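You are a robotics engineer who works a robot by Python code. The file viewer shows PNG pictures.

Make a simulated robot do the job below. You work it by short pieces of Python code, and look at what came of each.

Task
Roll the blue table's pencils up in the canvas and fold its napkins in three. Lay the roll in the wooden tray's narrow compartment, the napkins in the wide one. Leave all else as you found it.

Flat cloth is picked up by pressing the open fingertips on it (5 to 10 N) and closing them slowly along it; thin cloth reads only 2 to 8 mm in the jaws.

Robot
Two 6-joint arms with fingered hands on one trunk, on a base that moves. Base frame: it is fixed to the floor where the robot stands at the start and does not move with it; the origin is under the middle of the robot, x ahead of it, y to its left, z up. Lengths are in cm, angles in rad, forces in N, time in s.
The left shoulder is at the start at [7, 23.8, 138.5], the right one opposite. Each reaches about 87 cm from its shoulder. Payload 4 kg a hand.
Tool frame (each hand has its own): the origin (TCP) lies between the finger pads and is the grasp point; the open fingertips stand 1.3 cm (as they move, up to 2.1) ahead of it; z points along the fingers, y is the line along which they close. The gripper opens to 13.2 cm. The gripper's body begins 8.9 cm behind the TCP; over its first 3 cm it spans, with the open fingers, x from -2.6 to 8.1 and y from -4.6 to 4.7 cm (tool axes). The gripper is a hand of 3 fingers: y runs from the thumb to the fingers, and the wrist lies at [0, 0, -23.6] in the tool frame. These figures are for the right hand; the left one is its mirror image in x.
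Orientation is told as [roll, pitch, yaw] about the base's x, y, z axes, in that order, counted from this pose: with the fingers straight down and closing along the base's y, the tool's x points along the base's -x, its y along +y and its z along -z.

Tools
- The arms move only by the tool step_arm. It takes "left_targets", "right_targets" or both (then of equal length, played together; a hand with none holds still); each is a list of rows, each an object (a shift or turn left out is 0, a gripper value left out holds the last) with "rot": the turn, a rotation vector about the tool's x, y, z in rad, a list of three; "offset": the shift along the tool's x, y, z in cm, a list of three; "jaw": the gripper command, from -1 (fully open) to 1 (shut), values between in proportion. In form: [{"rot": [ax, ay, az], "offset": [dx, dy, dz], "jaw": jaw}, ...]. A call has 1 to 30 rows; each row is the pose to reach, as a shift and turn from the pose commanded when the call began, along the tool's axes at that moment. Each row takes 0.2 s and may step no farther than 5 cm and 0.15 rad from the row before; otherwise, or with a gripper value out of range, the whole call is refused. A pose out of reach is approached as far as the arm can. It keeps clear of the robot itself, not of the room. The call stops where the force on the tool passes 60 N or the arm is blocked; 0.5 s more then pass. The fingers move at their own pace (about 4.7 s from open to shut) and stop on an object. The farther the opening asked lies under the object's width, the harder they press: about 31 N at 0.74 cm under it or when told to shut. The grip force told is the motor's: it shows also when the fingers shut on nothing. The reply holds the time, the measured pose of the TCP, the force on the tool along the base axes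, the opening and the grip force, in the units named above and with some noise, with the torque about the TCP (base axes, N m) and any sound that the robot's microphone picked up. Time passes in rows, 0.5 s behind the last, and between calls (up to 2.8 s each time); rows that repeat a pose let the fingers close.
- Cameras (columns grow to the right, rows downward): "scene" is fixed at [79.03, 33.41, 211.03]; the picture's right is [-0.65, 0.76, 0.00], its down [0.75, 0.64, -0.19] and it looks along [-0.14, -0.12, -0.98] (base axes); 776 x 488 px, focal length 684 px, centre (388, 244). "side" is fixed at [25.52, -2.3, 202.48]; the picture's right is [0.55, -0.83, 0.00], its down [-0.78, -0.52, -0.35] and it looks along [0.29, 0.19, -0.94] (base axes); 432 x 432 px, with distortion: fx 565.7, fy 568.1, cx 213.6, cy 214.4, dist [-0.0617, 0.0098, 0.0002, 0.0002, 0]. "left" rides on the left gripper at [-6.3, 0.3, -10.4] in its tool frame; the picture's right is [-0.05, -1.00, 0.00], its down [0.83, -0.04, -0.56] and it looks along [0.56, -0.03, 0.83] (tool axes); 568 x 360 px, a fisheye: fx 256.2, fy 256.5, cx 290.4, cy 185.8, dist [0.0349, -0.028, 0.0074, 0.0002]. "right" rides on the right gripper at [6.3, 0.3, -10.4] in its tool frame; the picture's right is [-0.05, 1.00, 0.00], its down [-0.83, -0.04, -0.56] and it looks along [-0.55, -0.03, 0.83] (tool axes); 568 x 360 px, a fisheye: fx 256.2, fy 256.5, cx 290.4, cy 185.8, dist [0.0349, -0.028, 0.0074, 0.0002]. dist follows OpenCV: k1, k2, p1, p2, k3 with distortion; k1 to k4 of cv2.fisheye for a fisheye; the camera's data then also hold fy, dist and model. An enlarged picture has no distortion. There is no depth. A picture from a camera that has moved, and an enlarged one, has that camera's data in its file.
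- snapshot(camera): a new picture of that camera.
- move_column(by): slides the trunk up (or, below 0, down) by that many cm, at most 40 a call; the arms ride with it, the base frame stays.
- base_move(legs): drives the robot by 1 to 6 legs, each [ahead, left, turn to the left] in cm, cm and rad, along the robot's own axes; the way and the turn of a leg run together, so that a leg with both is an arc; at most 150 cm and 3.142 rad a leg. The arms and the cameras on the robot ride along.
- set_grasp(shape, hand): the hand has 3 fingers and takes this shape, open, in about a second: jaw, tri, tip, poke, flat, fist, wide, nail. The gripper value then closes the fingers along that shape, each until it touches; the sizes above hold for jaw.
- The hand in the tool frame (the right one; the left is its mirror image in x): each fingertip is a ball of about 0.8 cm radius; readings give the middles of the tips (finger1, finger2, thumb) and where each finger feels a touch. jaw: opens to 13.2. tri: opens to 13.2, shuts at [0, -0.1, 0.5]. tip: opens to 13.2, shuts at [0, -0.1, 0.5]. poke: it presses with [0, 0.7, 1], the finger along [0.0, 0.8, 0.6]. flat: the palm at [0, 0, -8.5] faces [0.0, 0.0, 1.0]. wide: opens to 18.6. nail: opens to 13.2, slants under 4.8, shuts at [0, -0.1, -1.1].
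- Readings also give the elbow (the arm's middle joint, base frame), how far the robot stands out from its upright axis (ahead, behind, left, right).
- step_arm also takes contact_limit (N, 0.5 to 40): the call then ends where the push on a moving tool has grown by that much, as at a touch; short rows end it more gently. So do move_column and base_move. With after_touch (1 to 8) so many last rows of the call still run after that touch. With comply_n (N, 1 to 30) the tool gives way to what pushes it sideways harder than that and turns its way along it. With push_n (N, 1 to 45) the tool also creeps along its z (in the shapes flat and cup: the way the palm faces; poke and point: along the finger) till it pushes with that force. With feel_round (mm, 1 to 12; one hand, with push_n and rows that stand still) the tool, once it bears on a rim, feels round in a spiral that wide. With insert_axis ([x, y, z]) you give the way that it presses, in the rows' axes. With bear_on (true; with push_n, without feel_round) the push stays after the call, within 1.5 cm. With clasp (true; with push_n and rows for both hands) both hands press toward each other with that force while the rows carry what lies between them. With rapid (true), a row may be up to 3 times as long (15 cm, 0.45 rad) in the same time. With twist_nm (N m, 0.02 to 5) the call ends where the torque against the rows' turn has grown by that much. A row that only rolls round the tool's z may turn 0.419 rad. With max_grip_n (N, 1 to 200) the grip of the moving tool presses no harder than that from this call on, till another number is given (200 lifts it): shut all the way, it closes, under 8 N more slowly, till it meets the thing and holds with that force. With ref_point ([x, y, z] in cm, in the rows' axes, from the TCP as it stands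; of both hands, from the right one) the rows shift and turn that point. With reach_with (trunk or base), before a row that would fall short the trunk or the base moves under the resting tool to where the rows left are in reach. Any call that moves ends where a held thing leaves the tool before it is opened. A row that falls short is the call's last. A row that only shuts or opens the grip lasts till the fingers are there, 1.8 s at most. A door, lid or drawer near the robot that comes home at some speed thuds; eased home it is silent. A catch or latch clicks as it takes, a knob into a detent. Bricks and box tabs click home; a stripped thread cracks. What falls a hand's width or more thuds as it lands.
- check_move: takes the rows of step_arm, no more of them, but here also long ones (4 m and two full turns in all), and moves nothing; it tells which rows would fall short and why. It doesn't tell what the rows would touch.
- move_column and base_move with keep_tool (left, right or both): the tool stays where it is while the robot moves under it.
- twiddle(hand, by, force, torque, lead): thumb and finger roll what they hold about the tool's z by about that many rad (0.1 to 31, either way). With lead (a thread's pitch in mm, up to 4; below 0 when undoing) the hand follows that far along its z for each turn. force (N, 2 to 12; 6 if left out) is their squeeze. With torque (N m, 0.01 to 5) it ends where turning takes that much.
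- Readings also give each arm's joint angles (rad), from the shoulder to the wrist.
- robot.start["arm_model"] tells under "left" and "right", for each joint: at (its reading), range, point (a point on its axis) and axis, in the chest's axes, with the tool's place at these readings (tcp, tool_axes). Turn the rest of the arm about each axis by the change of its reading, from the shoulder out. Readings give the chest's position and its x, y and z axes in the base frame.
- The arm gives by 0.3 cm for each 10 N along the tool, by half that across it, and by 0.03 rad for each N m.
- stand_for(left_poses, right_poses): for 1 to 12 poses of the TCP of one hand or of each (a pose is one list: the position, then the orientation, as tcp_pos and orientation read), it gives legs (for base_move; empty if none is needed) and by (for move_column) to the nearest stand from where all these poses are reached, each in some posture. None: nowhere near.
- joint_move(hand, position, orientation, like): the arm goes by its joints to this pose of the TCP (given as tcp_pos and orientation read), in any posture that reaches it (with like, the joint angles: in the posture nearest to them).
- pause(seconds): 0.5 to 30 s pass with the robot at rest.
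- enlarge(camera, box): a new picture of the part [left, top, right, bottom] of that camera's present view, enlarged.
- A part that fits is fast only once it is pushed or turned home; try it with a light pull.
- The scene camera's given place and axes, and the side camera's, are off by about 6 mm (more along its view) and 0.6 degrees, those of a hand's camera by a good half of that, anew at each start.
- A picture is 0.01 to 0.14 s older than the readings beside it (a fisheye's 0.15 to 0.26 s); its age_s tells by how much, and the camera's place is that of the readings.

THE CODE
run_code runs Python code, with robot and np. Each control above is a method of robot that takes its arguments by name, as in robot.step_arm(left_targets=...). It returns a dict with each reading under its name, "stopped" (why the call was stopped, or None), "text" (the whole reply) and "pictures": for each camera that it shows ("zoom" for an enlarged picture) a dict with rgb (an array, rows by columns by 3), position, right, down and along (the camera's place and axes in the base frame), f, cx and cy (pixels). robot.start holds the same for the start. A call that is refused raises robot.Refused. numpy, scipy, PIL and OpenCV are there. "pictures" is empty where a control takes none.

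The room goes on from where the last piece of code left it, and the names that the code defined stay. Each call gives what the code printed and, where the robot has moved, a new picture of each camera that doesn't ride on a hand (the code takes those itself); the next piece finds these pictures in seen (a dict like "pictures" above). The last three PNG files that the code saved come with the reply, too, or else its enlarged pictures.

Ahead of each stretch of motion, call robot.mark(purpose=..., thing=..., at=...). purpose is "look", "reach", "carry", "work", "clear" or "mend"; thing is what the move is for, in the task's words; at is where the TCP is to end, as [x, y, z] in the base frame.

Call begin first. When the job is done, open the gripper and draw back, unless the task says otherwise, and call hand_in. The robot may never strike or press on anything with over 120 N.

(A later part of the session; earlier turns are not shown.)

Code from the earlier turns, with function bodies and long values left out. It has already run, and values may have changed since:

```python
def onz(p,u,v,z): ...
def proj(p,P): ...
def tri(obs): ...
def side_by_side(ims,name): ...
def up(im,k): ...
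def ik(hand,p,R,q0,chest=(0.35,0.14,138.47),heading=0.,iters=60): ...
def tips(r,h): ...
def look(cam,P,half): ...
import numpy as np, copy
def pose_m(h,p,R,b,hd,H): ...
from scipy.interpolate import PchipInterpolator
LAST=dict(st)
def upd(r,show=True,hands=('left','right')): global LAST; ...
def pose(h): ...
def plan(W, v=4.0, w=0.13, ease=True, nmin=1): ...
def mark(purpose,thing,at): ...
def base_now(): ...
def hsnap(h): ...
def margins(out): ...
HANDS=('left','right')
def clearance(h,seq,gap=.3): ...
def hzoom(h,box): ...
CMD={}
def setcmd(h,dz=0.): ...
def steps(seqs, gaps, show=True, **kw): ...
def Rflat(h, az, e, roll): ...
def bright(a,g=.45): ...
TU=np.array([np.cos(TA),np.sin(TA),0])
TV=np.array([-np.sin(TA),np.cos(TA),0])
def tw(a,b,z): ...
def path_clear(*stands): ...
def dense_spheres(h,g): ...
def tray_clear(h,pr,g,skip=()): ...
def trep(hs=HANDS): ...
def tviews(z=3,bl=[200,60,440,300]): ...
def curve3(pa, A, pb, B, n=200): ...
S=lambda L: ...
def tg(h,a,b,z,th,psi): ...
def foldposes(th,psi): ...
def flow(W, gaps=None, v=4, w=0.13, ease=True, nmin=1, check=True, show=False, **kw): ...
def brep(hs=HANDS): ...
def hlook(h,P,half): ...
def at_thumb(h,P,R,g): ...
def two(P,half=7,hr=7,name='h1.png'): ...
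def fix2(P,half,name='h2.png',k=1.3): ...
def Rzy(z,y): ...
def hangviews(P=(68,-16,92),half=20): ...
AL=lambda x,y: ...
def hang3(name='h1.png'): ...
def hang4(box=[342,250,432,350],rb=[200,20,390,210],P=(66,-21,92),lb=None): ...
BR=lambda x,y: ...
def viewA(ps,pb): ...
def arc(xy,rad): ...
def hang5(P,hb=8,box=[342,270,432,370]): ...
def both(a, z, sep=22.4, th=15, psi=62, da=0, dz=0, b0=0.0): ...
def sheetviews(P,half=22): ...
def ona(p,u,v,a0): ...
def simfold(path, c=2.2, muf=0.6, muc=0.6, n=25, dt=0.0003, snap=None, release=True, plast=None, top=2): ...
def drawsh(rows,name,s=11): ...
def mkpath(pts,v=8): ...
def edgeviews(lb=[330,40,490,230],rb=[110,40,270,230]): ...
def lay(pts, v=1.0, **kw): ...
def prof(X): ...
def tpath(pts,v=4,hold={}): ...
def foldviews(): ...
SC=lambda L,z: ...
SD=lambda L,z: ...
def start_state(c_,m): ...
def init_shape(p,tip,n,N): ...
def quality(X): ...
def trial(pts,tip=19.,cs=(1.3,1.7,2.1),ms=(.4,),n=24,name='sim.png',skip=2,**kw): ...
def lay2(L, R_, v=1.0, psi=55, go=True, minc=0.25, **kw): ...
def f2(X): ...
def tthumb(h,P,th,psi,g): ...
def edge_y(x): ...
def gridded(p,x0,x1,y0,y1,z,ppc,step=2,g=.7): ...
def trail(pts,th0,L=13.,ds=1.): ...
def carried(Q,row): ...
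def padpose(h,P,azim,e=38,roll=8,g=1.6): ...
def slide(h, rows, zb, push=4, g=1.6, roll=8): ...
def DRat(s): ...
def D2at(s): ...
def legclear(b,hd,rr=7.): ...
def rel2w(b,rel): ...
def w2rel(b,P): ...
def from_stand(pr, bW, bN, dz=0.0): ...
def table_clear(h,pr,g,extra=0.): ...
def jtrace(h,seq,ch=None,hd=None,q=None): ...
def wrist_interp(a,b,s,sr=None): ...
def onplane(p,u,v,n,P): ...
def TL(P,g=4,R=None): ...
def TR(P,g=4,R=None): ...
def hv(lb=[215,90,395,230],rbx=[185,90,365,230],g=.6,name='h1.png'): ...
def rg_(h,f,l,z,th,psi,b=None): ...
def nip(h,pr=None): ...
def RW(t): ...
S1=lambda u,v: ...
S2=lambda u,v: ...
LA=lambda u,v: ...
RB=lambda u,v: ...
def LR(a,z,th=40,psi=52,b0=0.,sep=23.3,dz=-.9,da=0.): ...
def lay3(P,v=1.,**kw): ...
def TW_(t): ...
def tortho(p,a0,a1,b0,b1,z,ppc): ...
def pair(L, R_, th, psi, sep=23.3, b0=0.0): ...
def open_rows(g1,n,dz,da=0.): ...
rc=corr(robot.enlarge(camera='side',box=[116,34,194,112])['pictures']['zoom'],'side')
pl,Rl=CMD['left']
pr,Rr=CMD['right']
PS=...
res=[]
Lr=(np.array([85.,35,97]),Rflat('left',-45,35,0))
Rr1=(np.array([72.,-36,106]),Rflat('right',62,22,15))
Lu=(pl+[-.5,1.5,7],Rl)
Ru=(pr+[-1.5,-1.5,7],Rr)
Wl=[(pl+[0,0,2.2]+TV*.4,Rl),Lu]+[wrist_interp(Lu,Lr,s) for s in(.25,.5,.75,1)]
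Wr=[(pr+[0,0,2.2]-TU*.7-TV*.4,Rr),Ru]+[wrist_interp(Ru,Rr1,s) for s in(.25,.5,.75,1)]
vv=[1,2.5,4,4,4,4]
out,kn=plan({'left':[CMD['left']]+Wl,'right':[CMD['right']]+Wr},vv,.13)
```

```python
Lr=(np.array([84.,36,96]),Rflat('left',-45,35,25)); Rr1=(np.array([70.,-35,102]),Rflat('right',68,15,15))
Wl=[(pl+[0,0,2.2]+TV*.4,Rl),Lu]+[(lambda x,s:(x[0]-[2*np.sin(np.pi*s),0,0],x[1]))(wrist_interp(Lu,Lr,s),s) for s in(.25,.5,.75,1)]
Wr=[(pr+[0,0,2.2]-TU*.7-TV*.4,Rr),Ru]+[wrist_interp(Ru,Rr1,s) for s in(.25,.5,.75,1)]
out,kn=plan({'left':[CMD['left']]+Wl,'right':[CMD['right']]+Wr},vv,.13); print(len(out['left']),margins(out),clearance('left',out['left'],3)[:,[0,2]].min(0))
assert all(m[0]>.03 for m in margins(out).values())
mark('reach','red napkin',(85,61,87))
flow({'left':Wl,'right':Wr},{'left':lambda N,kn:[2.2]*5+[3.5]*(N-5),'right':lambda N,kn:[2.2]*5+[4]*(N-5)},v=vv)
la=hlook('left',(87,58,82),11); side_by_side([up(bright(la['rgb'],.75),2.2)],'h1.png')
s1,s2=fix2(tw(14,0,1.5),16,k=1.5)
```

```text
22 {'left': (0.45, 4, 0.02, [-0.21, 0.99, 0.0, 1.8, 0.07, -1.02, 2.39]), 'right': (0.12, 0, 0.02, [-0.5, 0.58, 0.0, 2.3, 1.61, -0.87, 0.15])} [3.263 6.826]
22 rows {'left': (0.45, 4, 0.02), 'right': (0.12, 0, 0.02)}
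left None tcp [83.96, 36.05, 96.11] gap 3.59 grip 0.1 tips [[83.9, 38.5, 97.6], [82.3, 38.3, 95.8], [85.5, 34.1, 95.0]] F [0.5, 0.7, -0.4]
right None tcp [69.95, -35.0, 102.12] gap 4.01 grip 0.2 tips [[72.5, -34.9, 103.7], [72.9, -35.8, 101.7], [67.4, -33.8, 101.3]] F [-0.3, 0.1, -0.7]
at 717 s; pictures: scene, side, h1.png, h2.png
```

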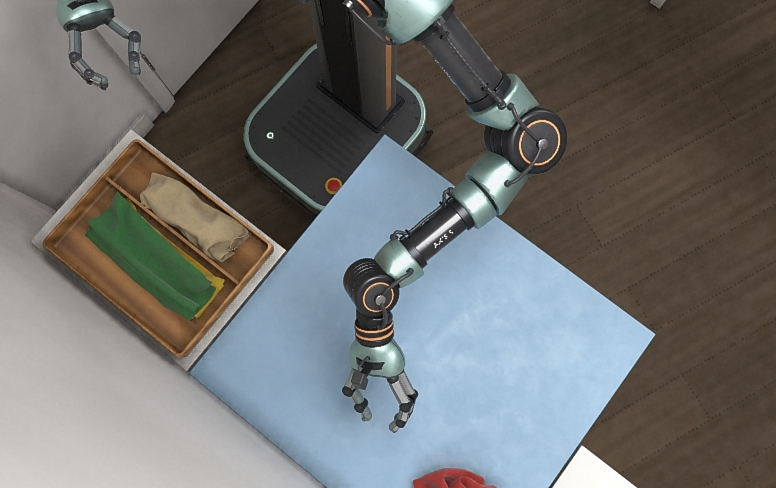

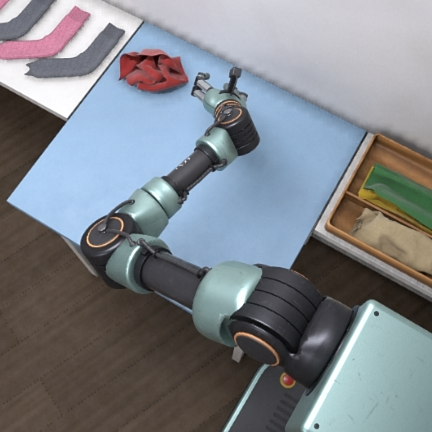

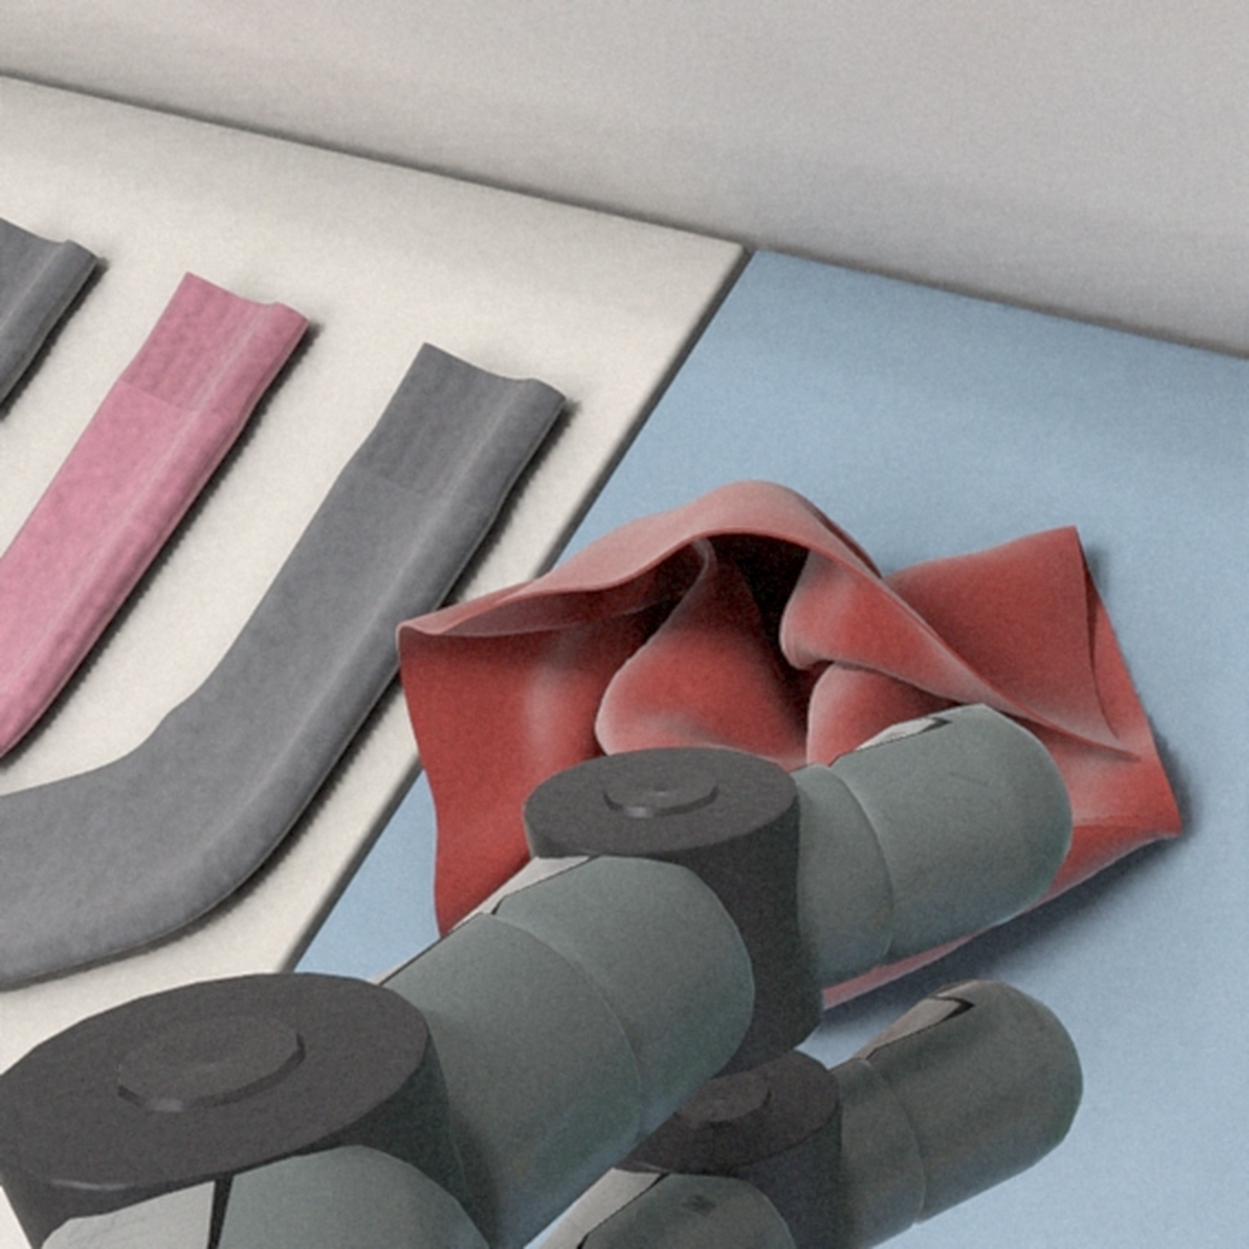

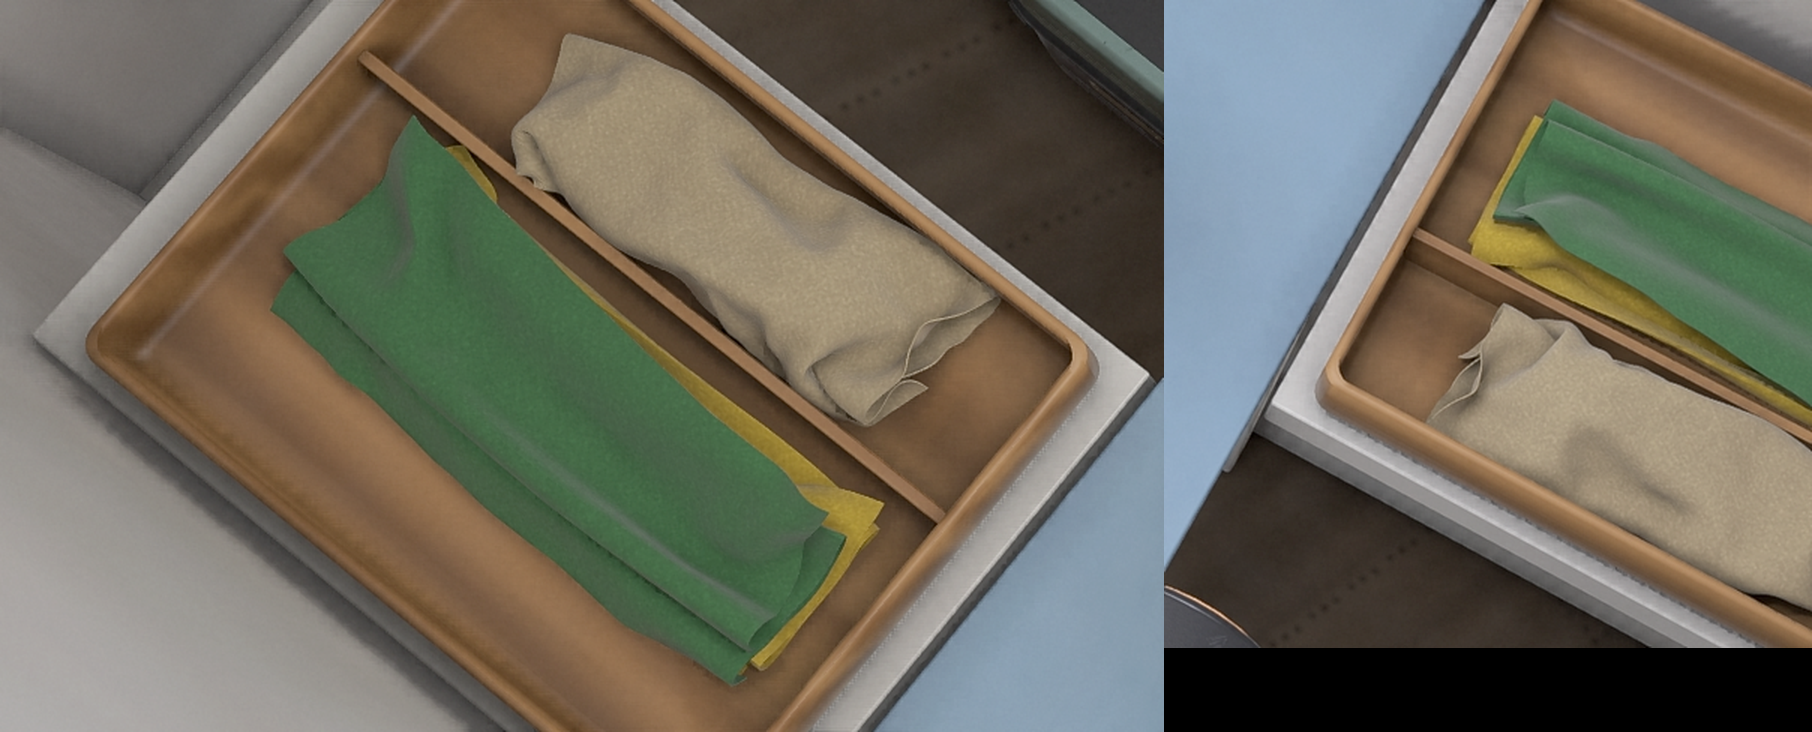

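```python
p_=hsnap('left'); print(proj(p_,[(85,62,86),(90,50,83),(93,53,83),(80,63,81)]).round())
z1=hlook('left',(86,61.5,85.5),4); z2=hlook('left',(92,52,83),4)
side_by_side([up(bright(z1['rgb'],.65),1.7),up(bright(z2['rgb'],.65),1.7)],'h1.png')
```

```text
[[166. 121.]
 [256. 125.]
 [251. 100.]
 [166. 162.]]
at 717 s; pictures: h1.png
```

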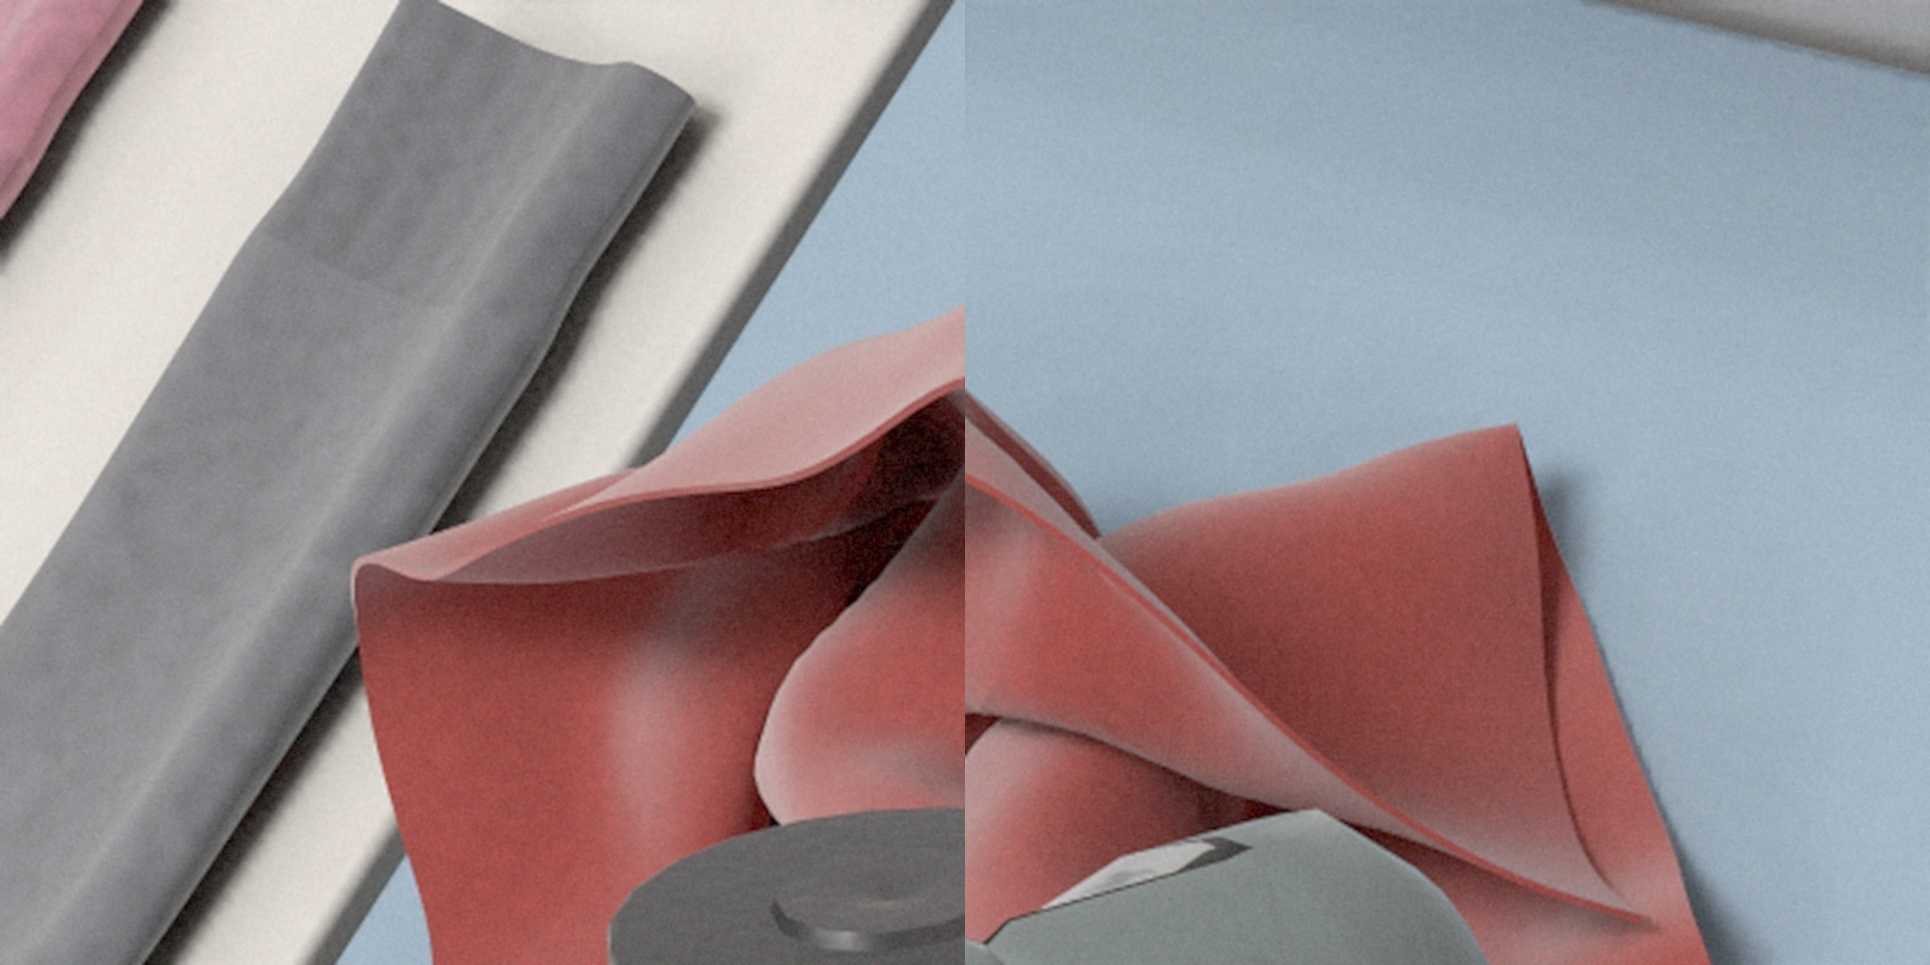

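```python
Z2=lambda u,v:(z2,(u-965)/1.7,v/1.7); Z1=lambda u,v:(z1,u/1.7,v/1.7); RC=lambda u,v:(rc,u/3,v/3); LA=lambda u,v:(la,u/2.2,v/2.2)
def T3(*o): t=tri(list(o)); return t[0].round(2).tolist(),t[1]
print('R2',T3(Z2(1653,922),RC(1157,706)),'fold',T3(Z2(1518,426),RC(1064,379)))
rimL=np.array([(441,935),(436,850),(435,800),(420,730),(400,660),(400,628),(425,635),(500,607),(560,592),(625,580),(690,542),(740,528),(820,548),(880,585),(950,650),(1020,710),(1080,740),(1137,757)])/2.2
rimS=np.array([(68,725),(72,620),(68,500),(72,400),(100,345),(160,325),(230,345),(290,355),(360,346),(470,350),(600,362),(690,345),(760,336),(840,355),(905,400),(970,490),(1040,590),(1100,660),(1157,706)])/3
C=curve3(la,rimL,rc,rimS,200); print(C[::3].round(1))
sL=(np.array([(1653,922),(1610,880),(1570,815),(1550,730),(1541,620),(1533,510),(1518,426)])-[965,0])/1.7
sS=np.array([(1157,706),(1115,672),(1082,630),(1068,570),(1068,490),(1069,420),(1064,379)])/3
print(curve3(z2,sL,rc,sS,80)[::2].round(1))
print('heap',T3(LA(1181,834),RC(1196,808)),T3(LA(800,668),RC(720,503)))
```

```text
R2 ([89.61, 48.84, 82.07], [0.09, 0.09]) fold ([93.84, 53.58, 81.63], [0.2, 0.2])
[[80.1 62.4 81.8  0.9]
 [81.  63.1 81.9  0. ]
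 [82.3 64.  82.2  0. ]
 [83.4 64.7 82.9  0.1]
 [84.4 65.2 83.8  0. ]
 [85.4 65.7 83.2  0. ]
 [86.5 64.1 83.4  0. ]
 [87.4 61.9 84.   0. ]
 [88.  59.3 84.9  0.1]
 [88.7 56.8 86.1  0. ]
 [89.1 54.2 87.3  0.3]
 [88.9 52.2 87.6  0. ]
 [89.1 51.8 86.4  0. ]
 [88.9 50.9 85.8  0. ]
 [88.7 49.9 85.2  0. ]
 [88.7 49.1 84.3  0. ]
 [89.2 48.6 83.   0.1]]
[[89.6 48.8 82.1  0.2]
 [89.7 49.2 82.2  0. ]
 [90.1 50.2 81.7  0. ]
 [90.6 51.  81.3  0. ]
 [91.1 51.5 81.2  0. ]
 [91.6 51.9 81.2  0. ]
 [92.  52.2 81.3  0. ]
 [92.5 52.5 81.4  0. ]
 [93.  52.8 81.5  0. ]
 [93.3 53.  81.8  0. ]]
heap ([88.74, 47.54, 81.48], [0.1, 0.1]) ([88.14, 55.82, 83.5], [0.15, 0.15])
at 717 s; pictures: none, as the robot has not moved
```

```python
ch=np.array(LAST['chest position']); ch124=(ch[0],ch[1],124.); hd=base_now()[2]
for az,e,ro in [(60,30,0),(70,30,0),(70,30,-15),(70,30,-30),(70,20,-20),(70,40,-20),(80,30,-20),(60,30,-30)]:
    R=Rflat('left',-az,e,ro); print(az,e,ro,end=' '); jtrace('left',[(np.array([89.7,50.2,83])-R[:,2]*.4,R)],ch124,hd,[.3,.7,0,.7,-.6,-.6,2.8])
for ro in (-55,-20):
  R=Rflat('left',70,33,ro); jtrace('left',[(np.array([67.5,-18.5,108]),R)],(26.3,-25.6,124),hd,[-.3,.5,0,2.2,1.3,-1,0])
```

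```text
60 30 0 [89.5 49.9 83.2] [ 0.37  0.67  0.    0.94 -0.29 -0.72  2.71] 0.0
70 30 0 [89.6 49.9 83.2] [ 0.5   0.6   0.    0.82 -0.47 -0.83  2.84] 0.02
70 30 -15 [89.6 49.9 83.2] [ 0.5   0.6   0.    0.81 -0.47 -0.83  3.  ] 2.08
70 30 -30 [89.6 49.9 83.2] [ 0.5   0.6   0.    0.81 -0.47 -0.83  3.  ] 7.29
70 20 -20 [89.6 49.8 83.1] [ 0.48  0.55  0.    0.75 -0.81 -0.77  3.  ] 9.4
70 40 -20 [89.6 49.9 83.3] [ 0.57  0.64  0.    0.78 -0.21 -0.91  2.97] 0.0
80 30 -20 [89.6 49.9 83.2] [ 0.69  0.53  0.    0.56 -0.67 -0.9   3.  ] 7.1
60 30 -30 [89.5 49.9 83.2] [ 0.37  0.67  0.    0.94 -0.29 -0.72  3.  ] 4.55
[ 67.5 -18.5 108. ] [ 0.27  0.12  0.    2.4   1.12 -1.86  2.1 ] 0.0
[ 67.5 -18.5 108. ] [ 0.27  0.12  0.    2.4   1.12 -1.87  1.49] 0.02
at 717 s; pictures: none, as the robot has not moved
```

```python
r=upd(robot.move_column(by=124-LAST['chest position'][2])); setcmd('left'); setcmd('right')
RG=Rflat('left',-68,32,0); N0=np.array([89.7,50.2,83.])
pre=(N0-RG[:,2]*7.4,RG)
mark('reach','red napkin',N0)
flow({'left':[pre]},{'left':3.5},v=2.2,w=.1)
z3=hlook('left',(90,52,83),7); z4=hlook('left',(89.7,50.3,82.6),3.2)
side_by_side([up(bright(z3['rgb'],.7),1.7),up(bright(z4['rgb'],.7),1.7)],'h1.png')
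```

```text
l [83.98, 35.96, 88.74] [0.543, -0.838, 0.103] F [0.5, 1.0, -0.5] gap 3.59 grip 0.0
r [69.97, -35.0, 94.66] [0.757, 1.197, -1.162] F [-1.1, 0.1, -0.8] gap 4.01 grip 0.0
9 rows {'left': (0.23, 8, 0.0)}
left None tcp [87.34, 44.36, 86.85] gap 3.59 grip 0.0 tips [[85.4, 46.3, 87.6], [84.9, 45.1, 85.6], [89.9, 43.7, 86.7]] F [1.0, 1.2, -0.3]
at 720 s; pictures: scene, side, h1.png
```

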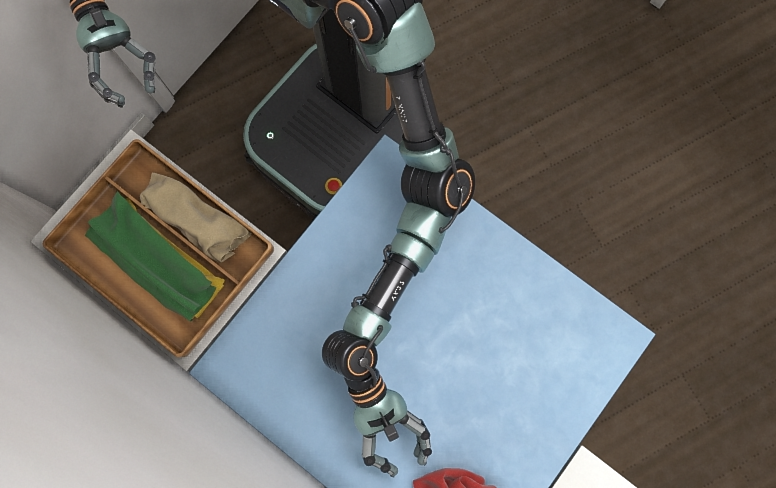

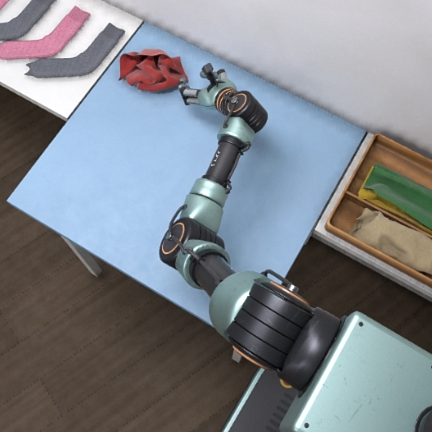

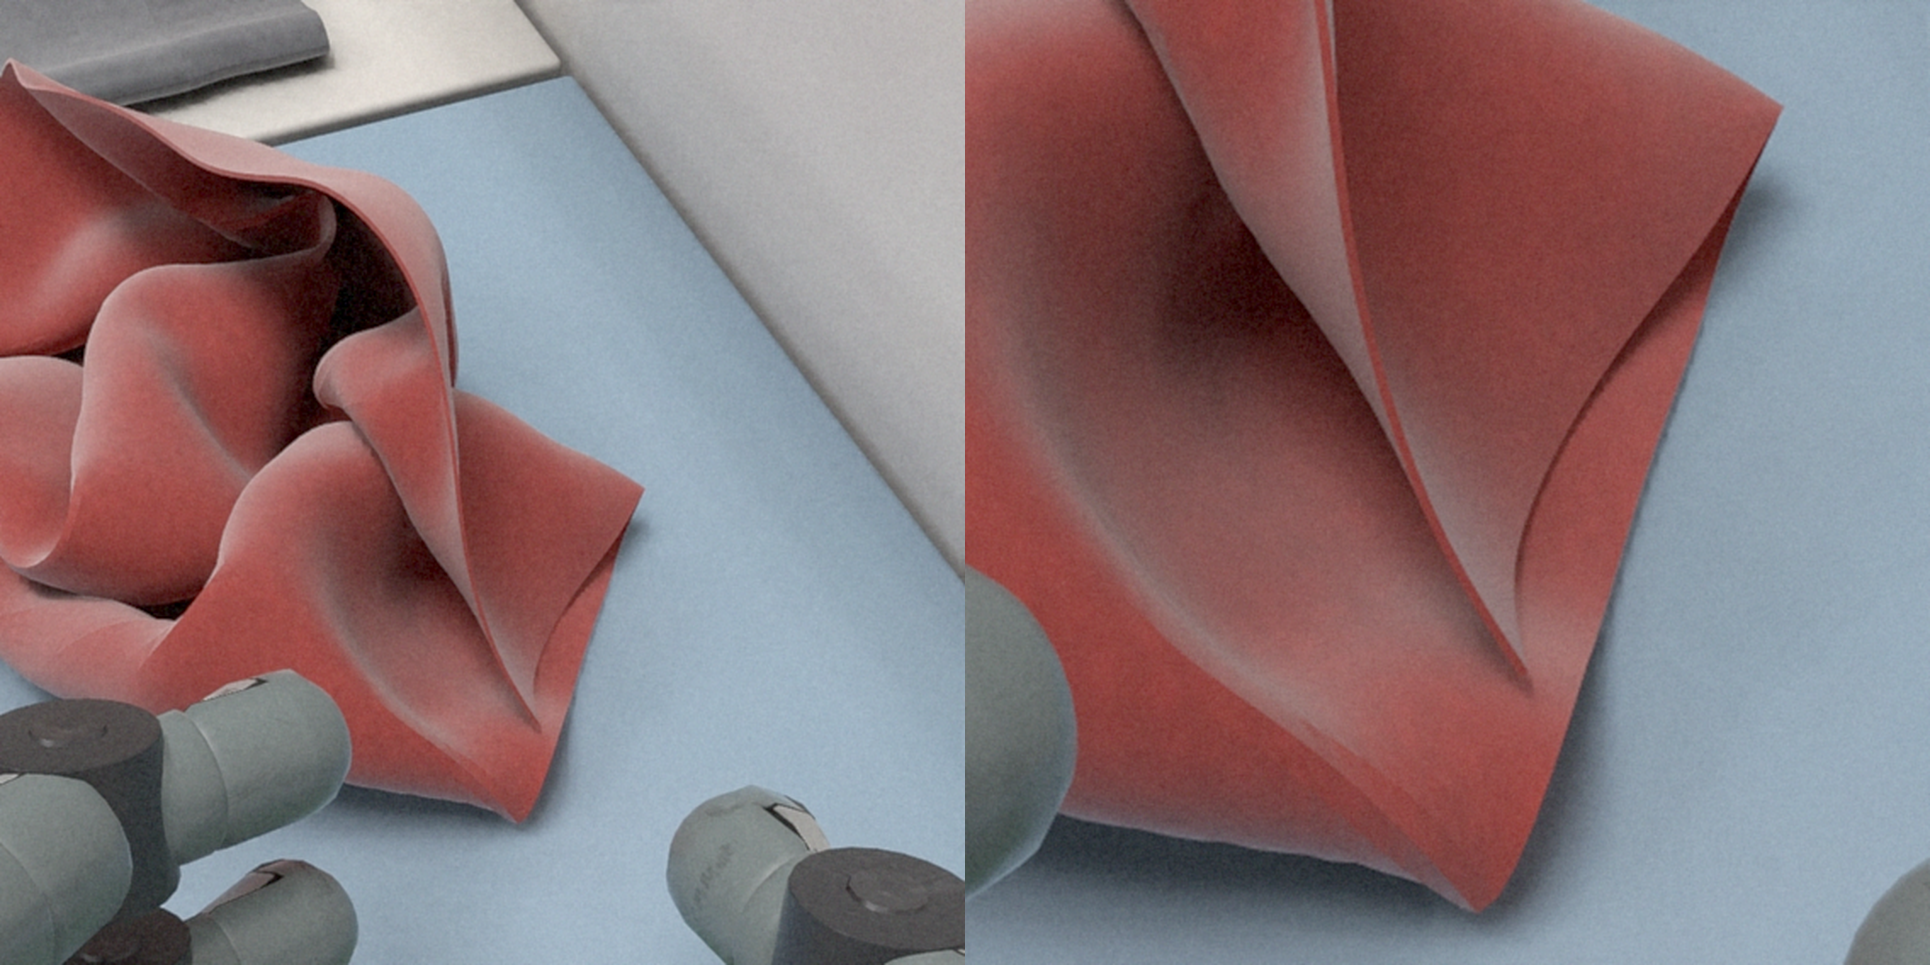

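```python
Z4=lambda u,v:(z4,(u-965)/1.7,v/1.7); Z3=lambda u,v:(z3,u/1.7,v/1.7)
print('R2',T3(Z4(1528,676),Z2(1653,922),RC(1157,706)),T3(Z4(1528,676),RC(1157,706)),'fold',T3(Z4(1783,105),RC(1064,379)),'near',T3(Z4(1480,912),RC(1196,808)))
rim4=(np.array([(1528,676),(1480,597),(1430,510),(1390,415),(1355,300),(1335,180),(1322,20)])-[965,0])/1.7
rimS2=np.array([(1157,706),(1100,660),(1040,590),(970,490),(905,400),(840,355)])/3
rim2=(np.array([(1653,922),(1560,890),(1450,845),(1350,775),(1250,690),(1150,590),(1050,525),(970,480)])-[965,0])/1.7
def match(pa,A,pb,B):
    B=np.array(B,float); t=np.r_[0,np.cumsum(np.linalg.norm(np.diff(B,axis=0),axis=1))]; Bd=PchipInterpolator(t,B)(np.linspace(0,t[-1],150)); o=[]
    for a in A:
        c=[tri([(pa,*a),(pb,*b)]) for b in Bd]; i=int(np.argmin([x[1][0] for x in c])); o.append(c[i][0].round(1).tolist()+[c[i][1][0]])
    return o
print('rim/side',match(z4,rim4,rc,rimS2)); print('rim/left2',match(z4,rim4,z2,rim2))
se4=(np.array([(1521,620),(1520,550),(1550,465),(1600,380),(1680,275),(1740,185)])-[965,0])/1.7
print('side',match(z4,se4,rc,sS)); print('side/left2',match(z4,se4,z2,sL))
print('bulge',match(z4,(np.array([(1330,330),(1240,215),(1160,70)])-[965,0])/1.7,rc,np.array([(1100,665),(1020,620),(940,575),(880,538),(820,510),(740,500)])/3))
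```

```text
R2 ([89.71, 48.97, 82.05], [0.24, 0.2, 0.05]) ([89.71, 48.94, 82.26], [0.14, 0.14]) fold ([93.58, 53.32, 82.33], [0.08, 0.08]) near ([89.07, 47.89, 81.14], [0.12, 0.12])
rim/side [[90.0, 49.5, 81.6, 0.01], [89.7, 49.7, 82.4, 0.0], [89.3, 49.8, 83.3, 0.01], [89.1, 50.0, 84.1, 0.01], [89.0, 50.4, 84.8, 0.01], [89.0, 50.8, 85.4, 0.01], [89.2, 51.6, 85.9, 0.0]]
rim/left2 [[84.8, 39.0, 98.6, 0.0], [84.7, 38.8, 98.8, 0.0], [99.1, 73.4, 50.4, 0.0], [109.6, 103.0, 15.5, 0.01], [84.6, 38.5, 99.0, 0.02], [144.1, 207.6, -86.6, 0.0], [82.4, 31.9, 105.3, 0.0]]
side [[90.2, 50.0, 81.5, 0.0], [90.4, 50.7, 81.4, 0.0], [90.9, 51.3, 81.4, 0.01], [91.5, 51.8, 81.6, 0.01], [92.3, 52.4, 81.8, 0.01], [92.9, 52.7, 82.2, 0.01]]
side/left2 [[89.3, 48.2, 84.4, 0.0], [90.3, 50.4, 81.8, 0.0], [91.3, 52.1, 80.4, 0.01], [92.4, 53.5, 79.3, 0.0], [93.5, 54.4, 79.3, 0.0], [94.4, 55.2, 79.3, 0.01]]
bulge [[89.2, 51.6, 83.1, 0.0], [88.7, 51.8, 84.2, 0.0], [88.4, 52.6, 84.8, 0.0]]
at 720 s; pictures: none, as the robot has not moved
```

```python
N0=np.array([89.6,50.9,83.1]); rimd=np.array([-.33,.4,.85]); nrm=np.array([-.865,.215,-.437])
for az in (60,68,76):
  for e,ro in [(26,0),(22,5),(18,10),(14,15),(14,22)]:
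    R=Rflat('left',-az,e,ro); q,er,m,_=ik('left',N0-R[:,2]*.4,R,LAST['left_joint angles'],LAST['chest position'],hd,40)
    zt=R[:,2]-nrm*(R[:,2]@nrm); print(az,e,ro,'from rim',round(np.degrees(np.arccos(zt@rimd/np.linalg.norm(zt)/np.linalg.norm(rimd)))),'tilt',round(np.degrees(np.arccos(R[:,1]@nrm/np.linalg.norm(nrm)))),q.round(2),round(er,2))
```

```text
60 26 0 from rim 102 tilt 30 [ 0.36  0.66  0.    0.91 -0.42 -0.66  2.82] 0.01
60 22 5 from rim 99 tilt 35 [ 0.35  0.64  0.    0.89 -0.59 -0.62  2.87] 0.02
60 18 10 from rim 95 tilt 40 [ 0.35  0.62  0.    0.85 -0.78 -0.6   2.95] 0.0
60 14 15 from rim 92 tilt 45 [ 0.36  0.6   0.    0.79 -0.99 -0.58  3.  ] 0.78
60 14 22 from rim 92 tilt 52 [ 0.36  0.6   0.    0.79 -0.99 -0.58  2.92] 0.0
68 26 0 from rim 99 tilt 27 [ 0.46  0.6   0.    0.81 -0.56 -0.76  2.92] 0.01
68 22 5 from rim 95 tilt 32 [ 0.46  0.58  0.    0.78 -0.71 -0.73  2.96] 0.02
68 18 10 from rim 92 tilt 37 [ 0.47  0.56  0.    0.73 -0.88 -0.71  3.  ] 0.15
68 14 15 from rim 88 tilt 42 [ 0.48  0.54  0.    0.66 -1.07 -0.7   3.  ] 1.56
68 14 22 from rim 88 tilt 49 [ 0.48  0.54  0.    0.66 -1.07 -0.7   2.96] 0.01
76 26 0 from rim 96 tilt 26 [ 0.61  0.54  0.    0.63 -0.71 -0.84  3.  ] 0.77
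76 22 5 from rim 92 tilt 31 [ 0.62  0.52  0.    0.58 -0.86 -0.81  3.  ] 1.42
76 18 10 from rim 88 tilt 36 [ 0.64  0.5   0.    0.51 -1.03 -0.79  3.  ] 2.51
76 14 15 from rim 85 tilt 41 [ 0.69  0.48  0.    0.38 -1.23 -0.78  3.  ] 4.37
76 14 22 from rim 85 tilt 48 [ 0.7   0.48  0.    0.36 -1.24 -0.78  3.  ] 2.12
at 720 s; pictures: none, as the robot has not moved
```

```python
RG=Rflat('left',-66,23,5)
def at_fingers(h,P,R,g): return np.array(P,float)-R@np.array([0,g/2+.8,.5]),R
F0=N0+RG[:,1]*1.45
Wl=[at_fingers('left',F0-RG[:,2]*3+[0,0,.9],RG,2.4),at_fingers('left',F0,RG,2.4)]
flow({'left':Wl},{'left':2.4},v=[1.3,.8],w=.06)
z4=hzoom('left',[215,100,375,240]); s2=look('side',np.array([89.,51,83]),5)
side_by_side([up(bright(z4['rgb'],.7),1.7),up(bright(s2['rgb'],.7),2)],'h1.png')
```

```text
9 rows {'left': (0.1, 8, 0.01)}
left None tcp [89.9, 50.26, 83.24] gap 2.47 grip 0.1 tips [[88.6, 52.0, 84.4], [88.0, 51.2, 82.1], [91.9, 49.6, 82.9]] F [1.0, 1.5, -0.4]
at 723 s; pictures: scene, side, h1.png
```

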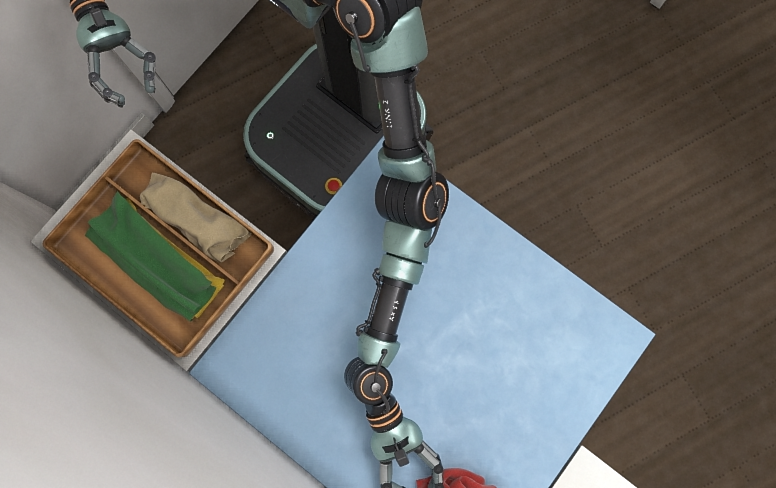

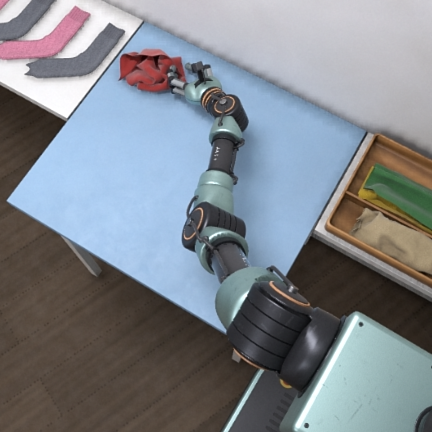

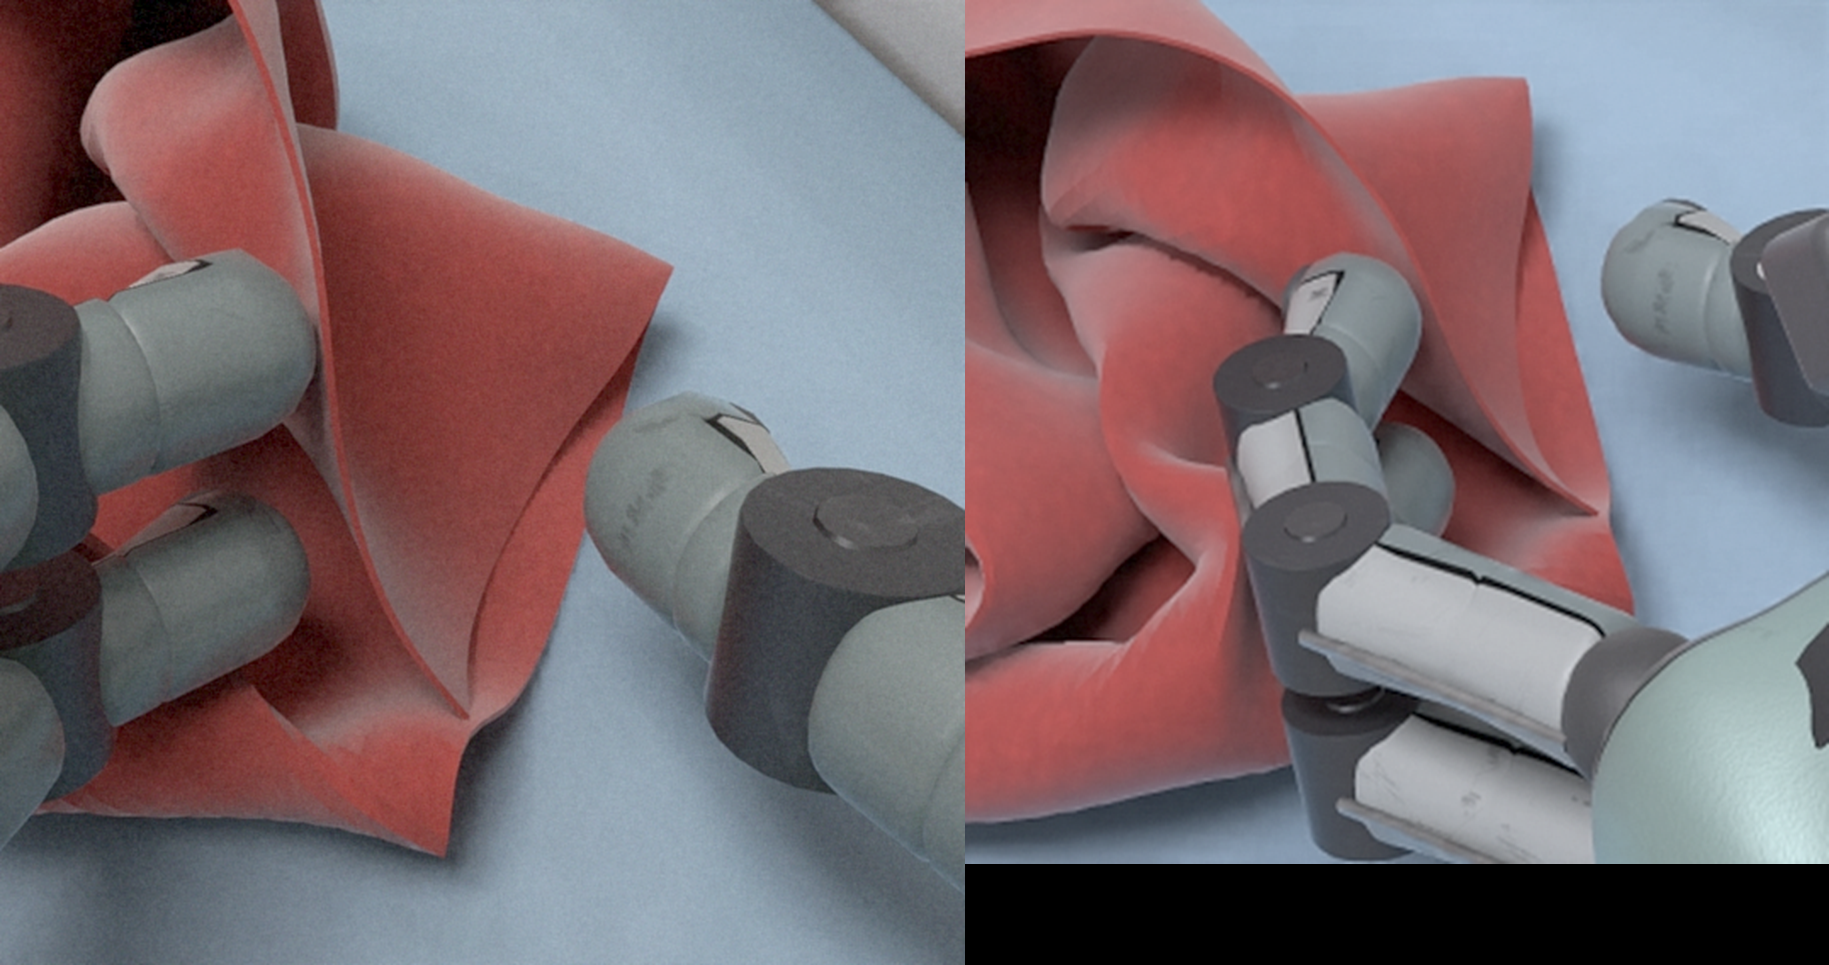

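```python
p=hsnap('left')
side_by_side([up(bright(p['rgb'],.7),2.6)],'h0.png')
a=look('scene',[88,55,82],20); b=look('side',[88,55,82],20)
side_by_side([a['rgb'],b['rgb']],'h1.png')
print(pose('left'),tips(LAST,'left'),LAST['left_joint angles'])
print([k for k in LAST.keys()])
```

```text
(array([89.9 , 50.26, 83.24]), array([[-0.24 , -0.894,  0.378],
       [-0.322,  0.441,  0.838],
       [-0.916,  0.079, -0.394]])) [[88.65  51.969 84.354]
 [87.966 51.174 82.083]
 [91.873 49.628 82.901]] [0.424, 0.6, 0.0, 0.846, -0.627, -0.73, 2.889]
['stopped', 'text', 'time', 'left_tcp_pos', 'left_orientation', 'left_ft_force', 'left_ft_torque', 'left_finger_gap', 'left_gripper_force', 'left_shape', 'left_fingertips', 'left_joint angles', 'left_elbow', 'right_tcp_pos', 'right_orientation', 'right_ft_force', 'right_ft_torque', 'right_finger_gap', 'right_gripper_force', 'right_shape', 'right_fingertips', 'right_joint angles', 'right_elbow', 'trunk travel left (down, up)', 'robot x, y, heading', 'stands out', 'chest position', 'chest axes', 'pictures', 'arm_model', "right joints allow a turn about the tool's z of", 'right_touch', 'stopped in row 8 (right hand)', 'left_mean force', 'right_mean force', 'stopped in row 6 (right hand)', 'stopped in row 7 (right hand)', 'stopped in row 2 (right hand)', 'right hand out of reach, approached as far as the arm can', "left joints allow a turn about the tool's z of", 'stopped in row 4 (left hand)', 'left_touch', 'stopped in row 6 (left hand)', 'stopped in row 4 (right hand)', 'stopped in row 3 (left hand)', 'stopped in row 8 (left hand)', 'taken', 'stopped in row 5 (right hand)', 'left_still pressing with']
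at 723 s; pictures: h0.png, h1.png
```

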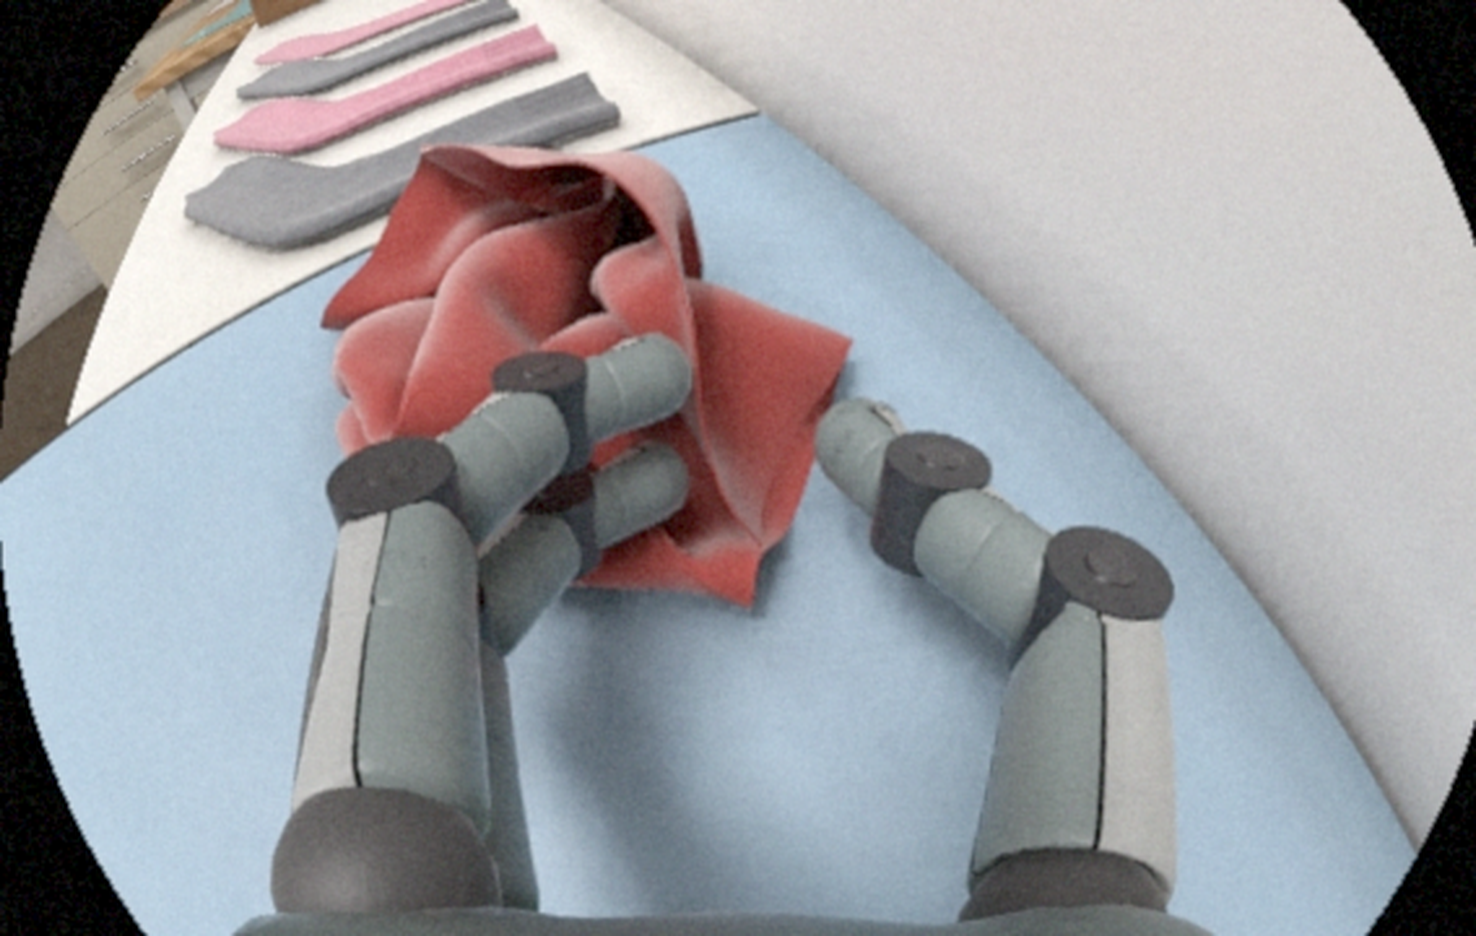

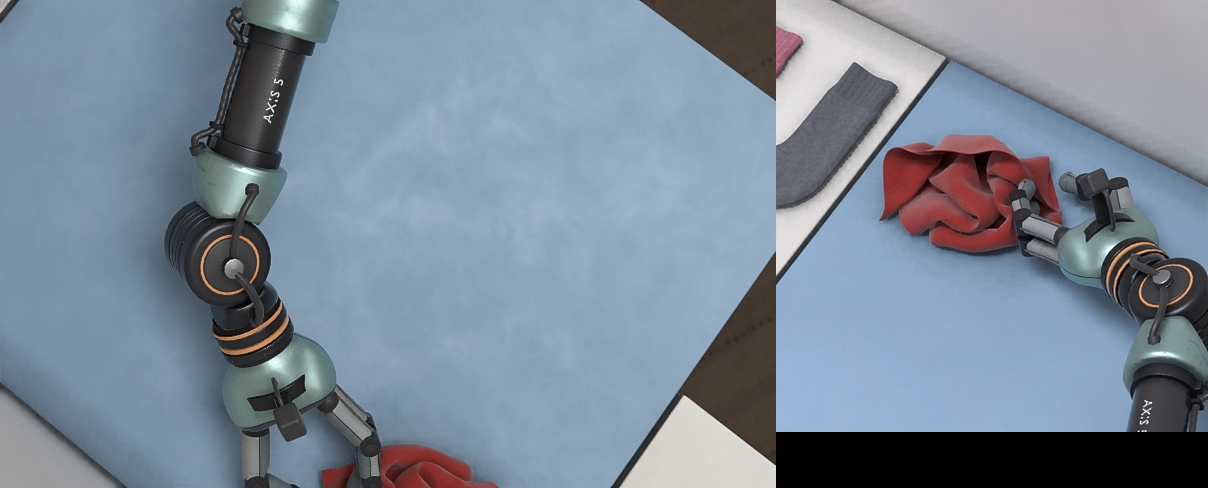

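```python
print(CMD['left'][0], at_fingers('left',F0,RG,2.4)[0], F0)
gs=[1.9,1.35,.8,.3,0,0,0]
seq=[]
for i,g in enumerate(gs):
    s=min(1,(i+1)/4)
    seq.append(at_fingers('left',F0-RG[:,1]*.45*s,RG,max(g,0)))
print(np.round([p for p,_ in seq],2), margins({'left':seq}))
mark('reach','red napkin',seq[-1][0])
r=steps({'left':seq},{'left':gs})
brep(['left']); print(LAST.get('left_touch'), LAST['left_fingertips'])
p=hsnap('left'); z=hzoom('left',[190,90,390,250])
side_by_side([up(bright(z['rgb'],.7),2.2)],'h1.png')
```

```text
[89.906 50.24  83.251] [89.906 50.24  83.251] [88.3   51.533 83.216]
[[89.78 50.3  83.26]
 [89.64 50.37 83.28]
 [89.49 50.44 83.29]
 [89.37 50.5  83.3 ]
 [89.23 50.57 83.31]
 [89.23 50.57 83.31]
 [89.23 50.57 83.31]] {'left': (0.1, 0, 0.0, [0.42, 0.6, 0.0, 0.84, -0.63, -0.72, 2.9])}
l [89.3, 50.6, 83.26] [0.199, -1.157, 0.93] F [1.0, 1.4, -0.4] gap 0.0 grip 31.2
   left_mean force: [1.18, 1.43, -0.29] | right_mean force: [-1.01, -0.01, -0.72] | left joints allow a turn about the tool's z of: [5.76, 0.0]
  tips [[89.59, 51.42, 84.16], [89.11, 50.62, 82.0], [90.43, 50.48, 82.97]]
left None tcp [89.3, 50.6, 83.26] gap 0.0 grip 31.2 tips [[89.6, 51.4, 84.2], [89.1, 50.6, 82.0], [90.4, 50.5, 83.0]] F [1.0, 1.4, -0.4]
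[None, [1.6, 1.42, 1.47], None] [[-1.16, 0.17, 0.44], [1.19, 0.08, 0.44], [0.03, -1.09, 0.44]]
at 725 s; pictures: scene, side, h1.png
```

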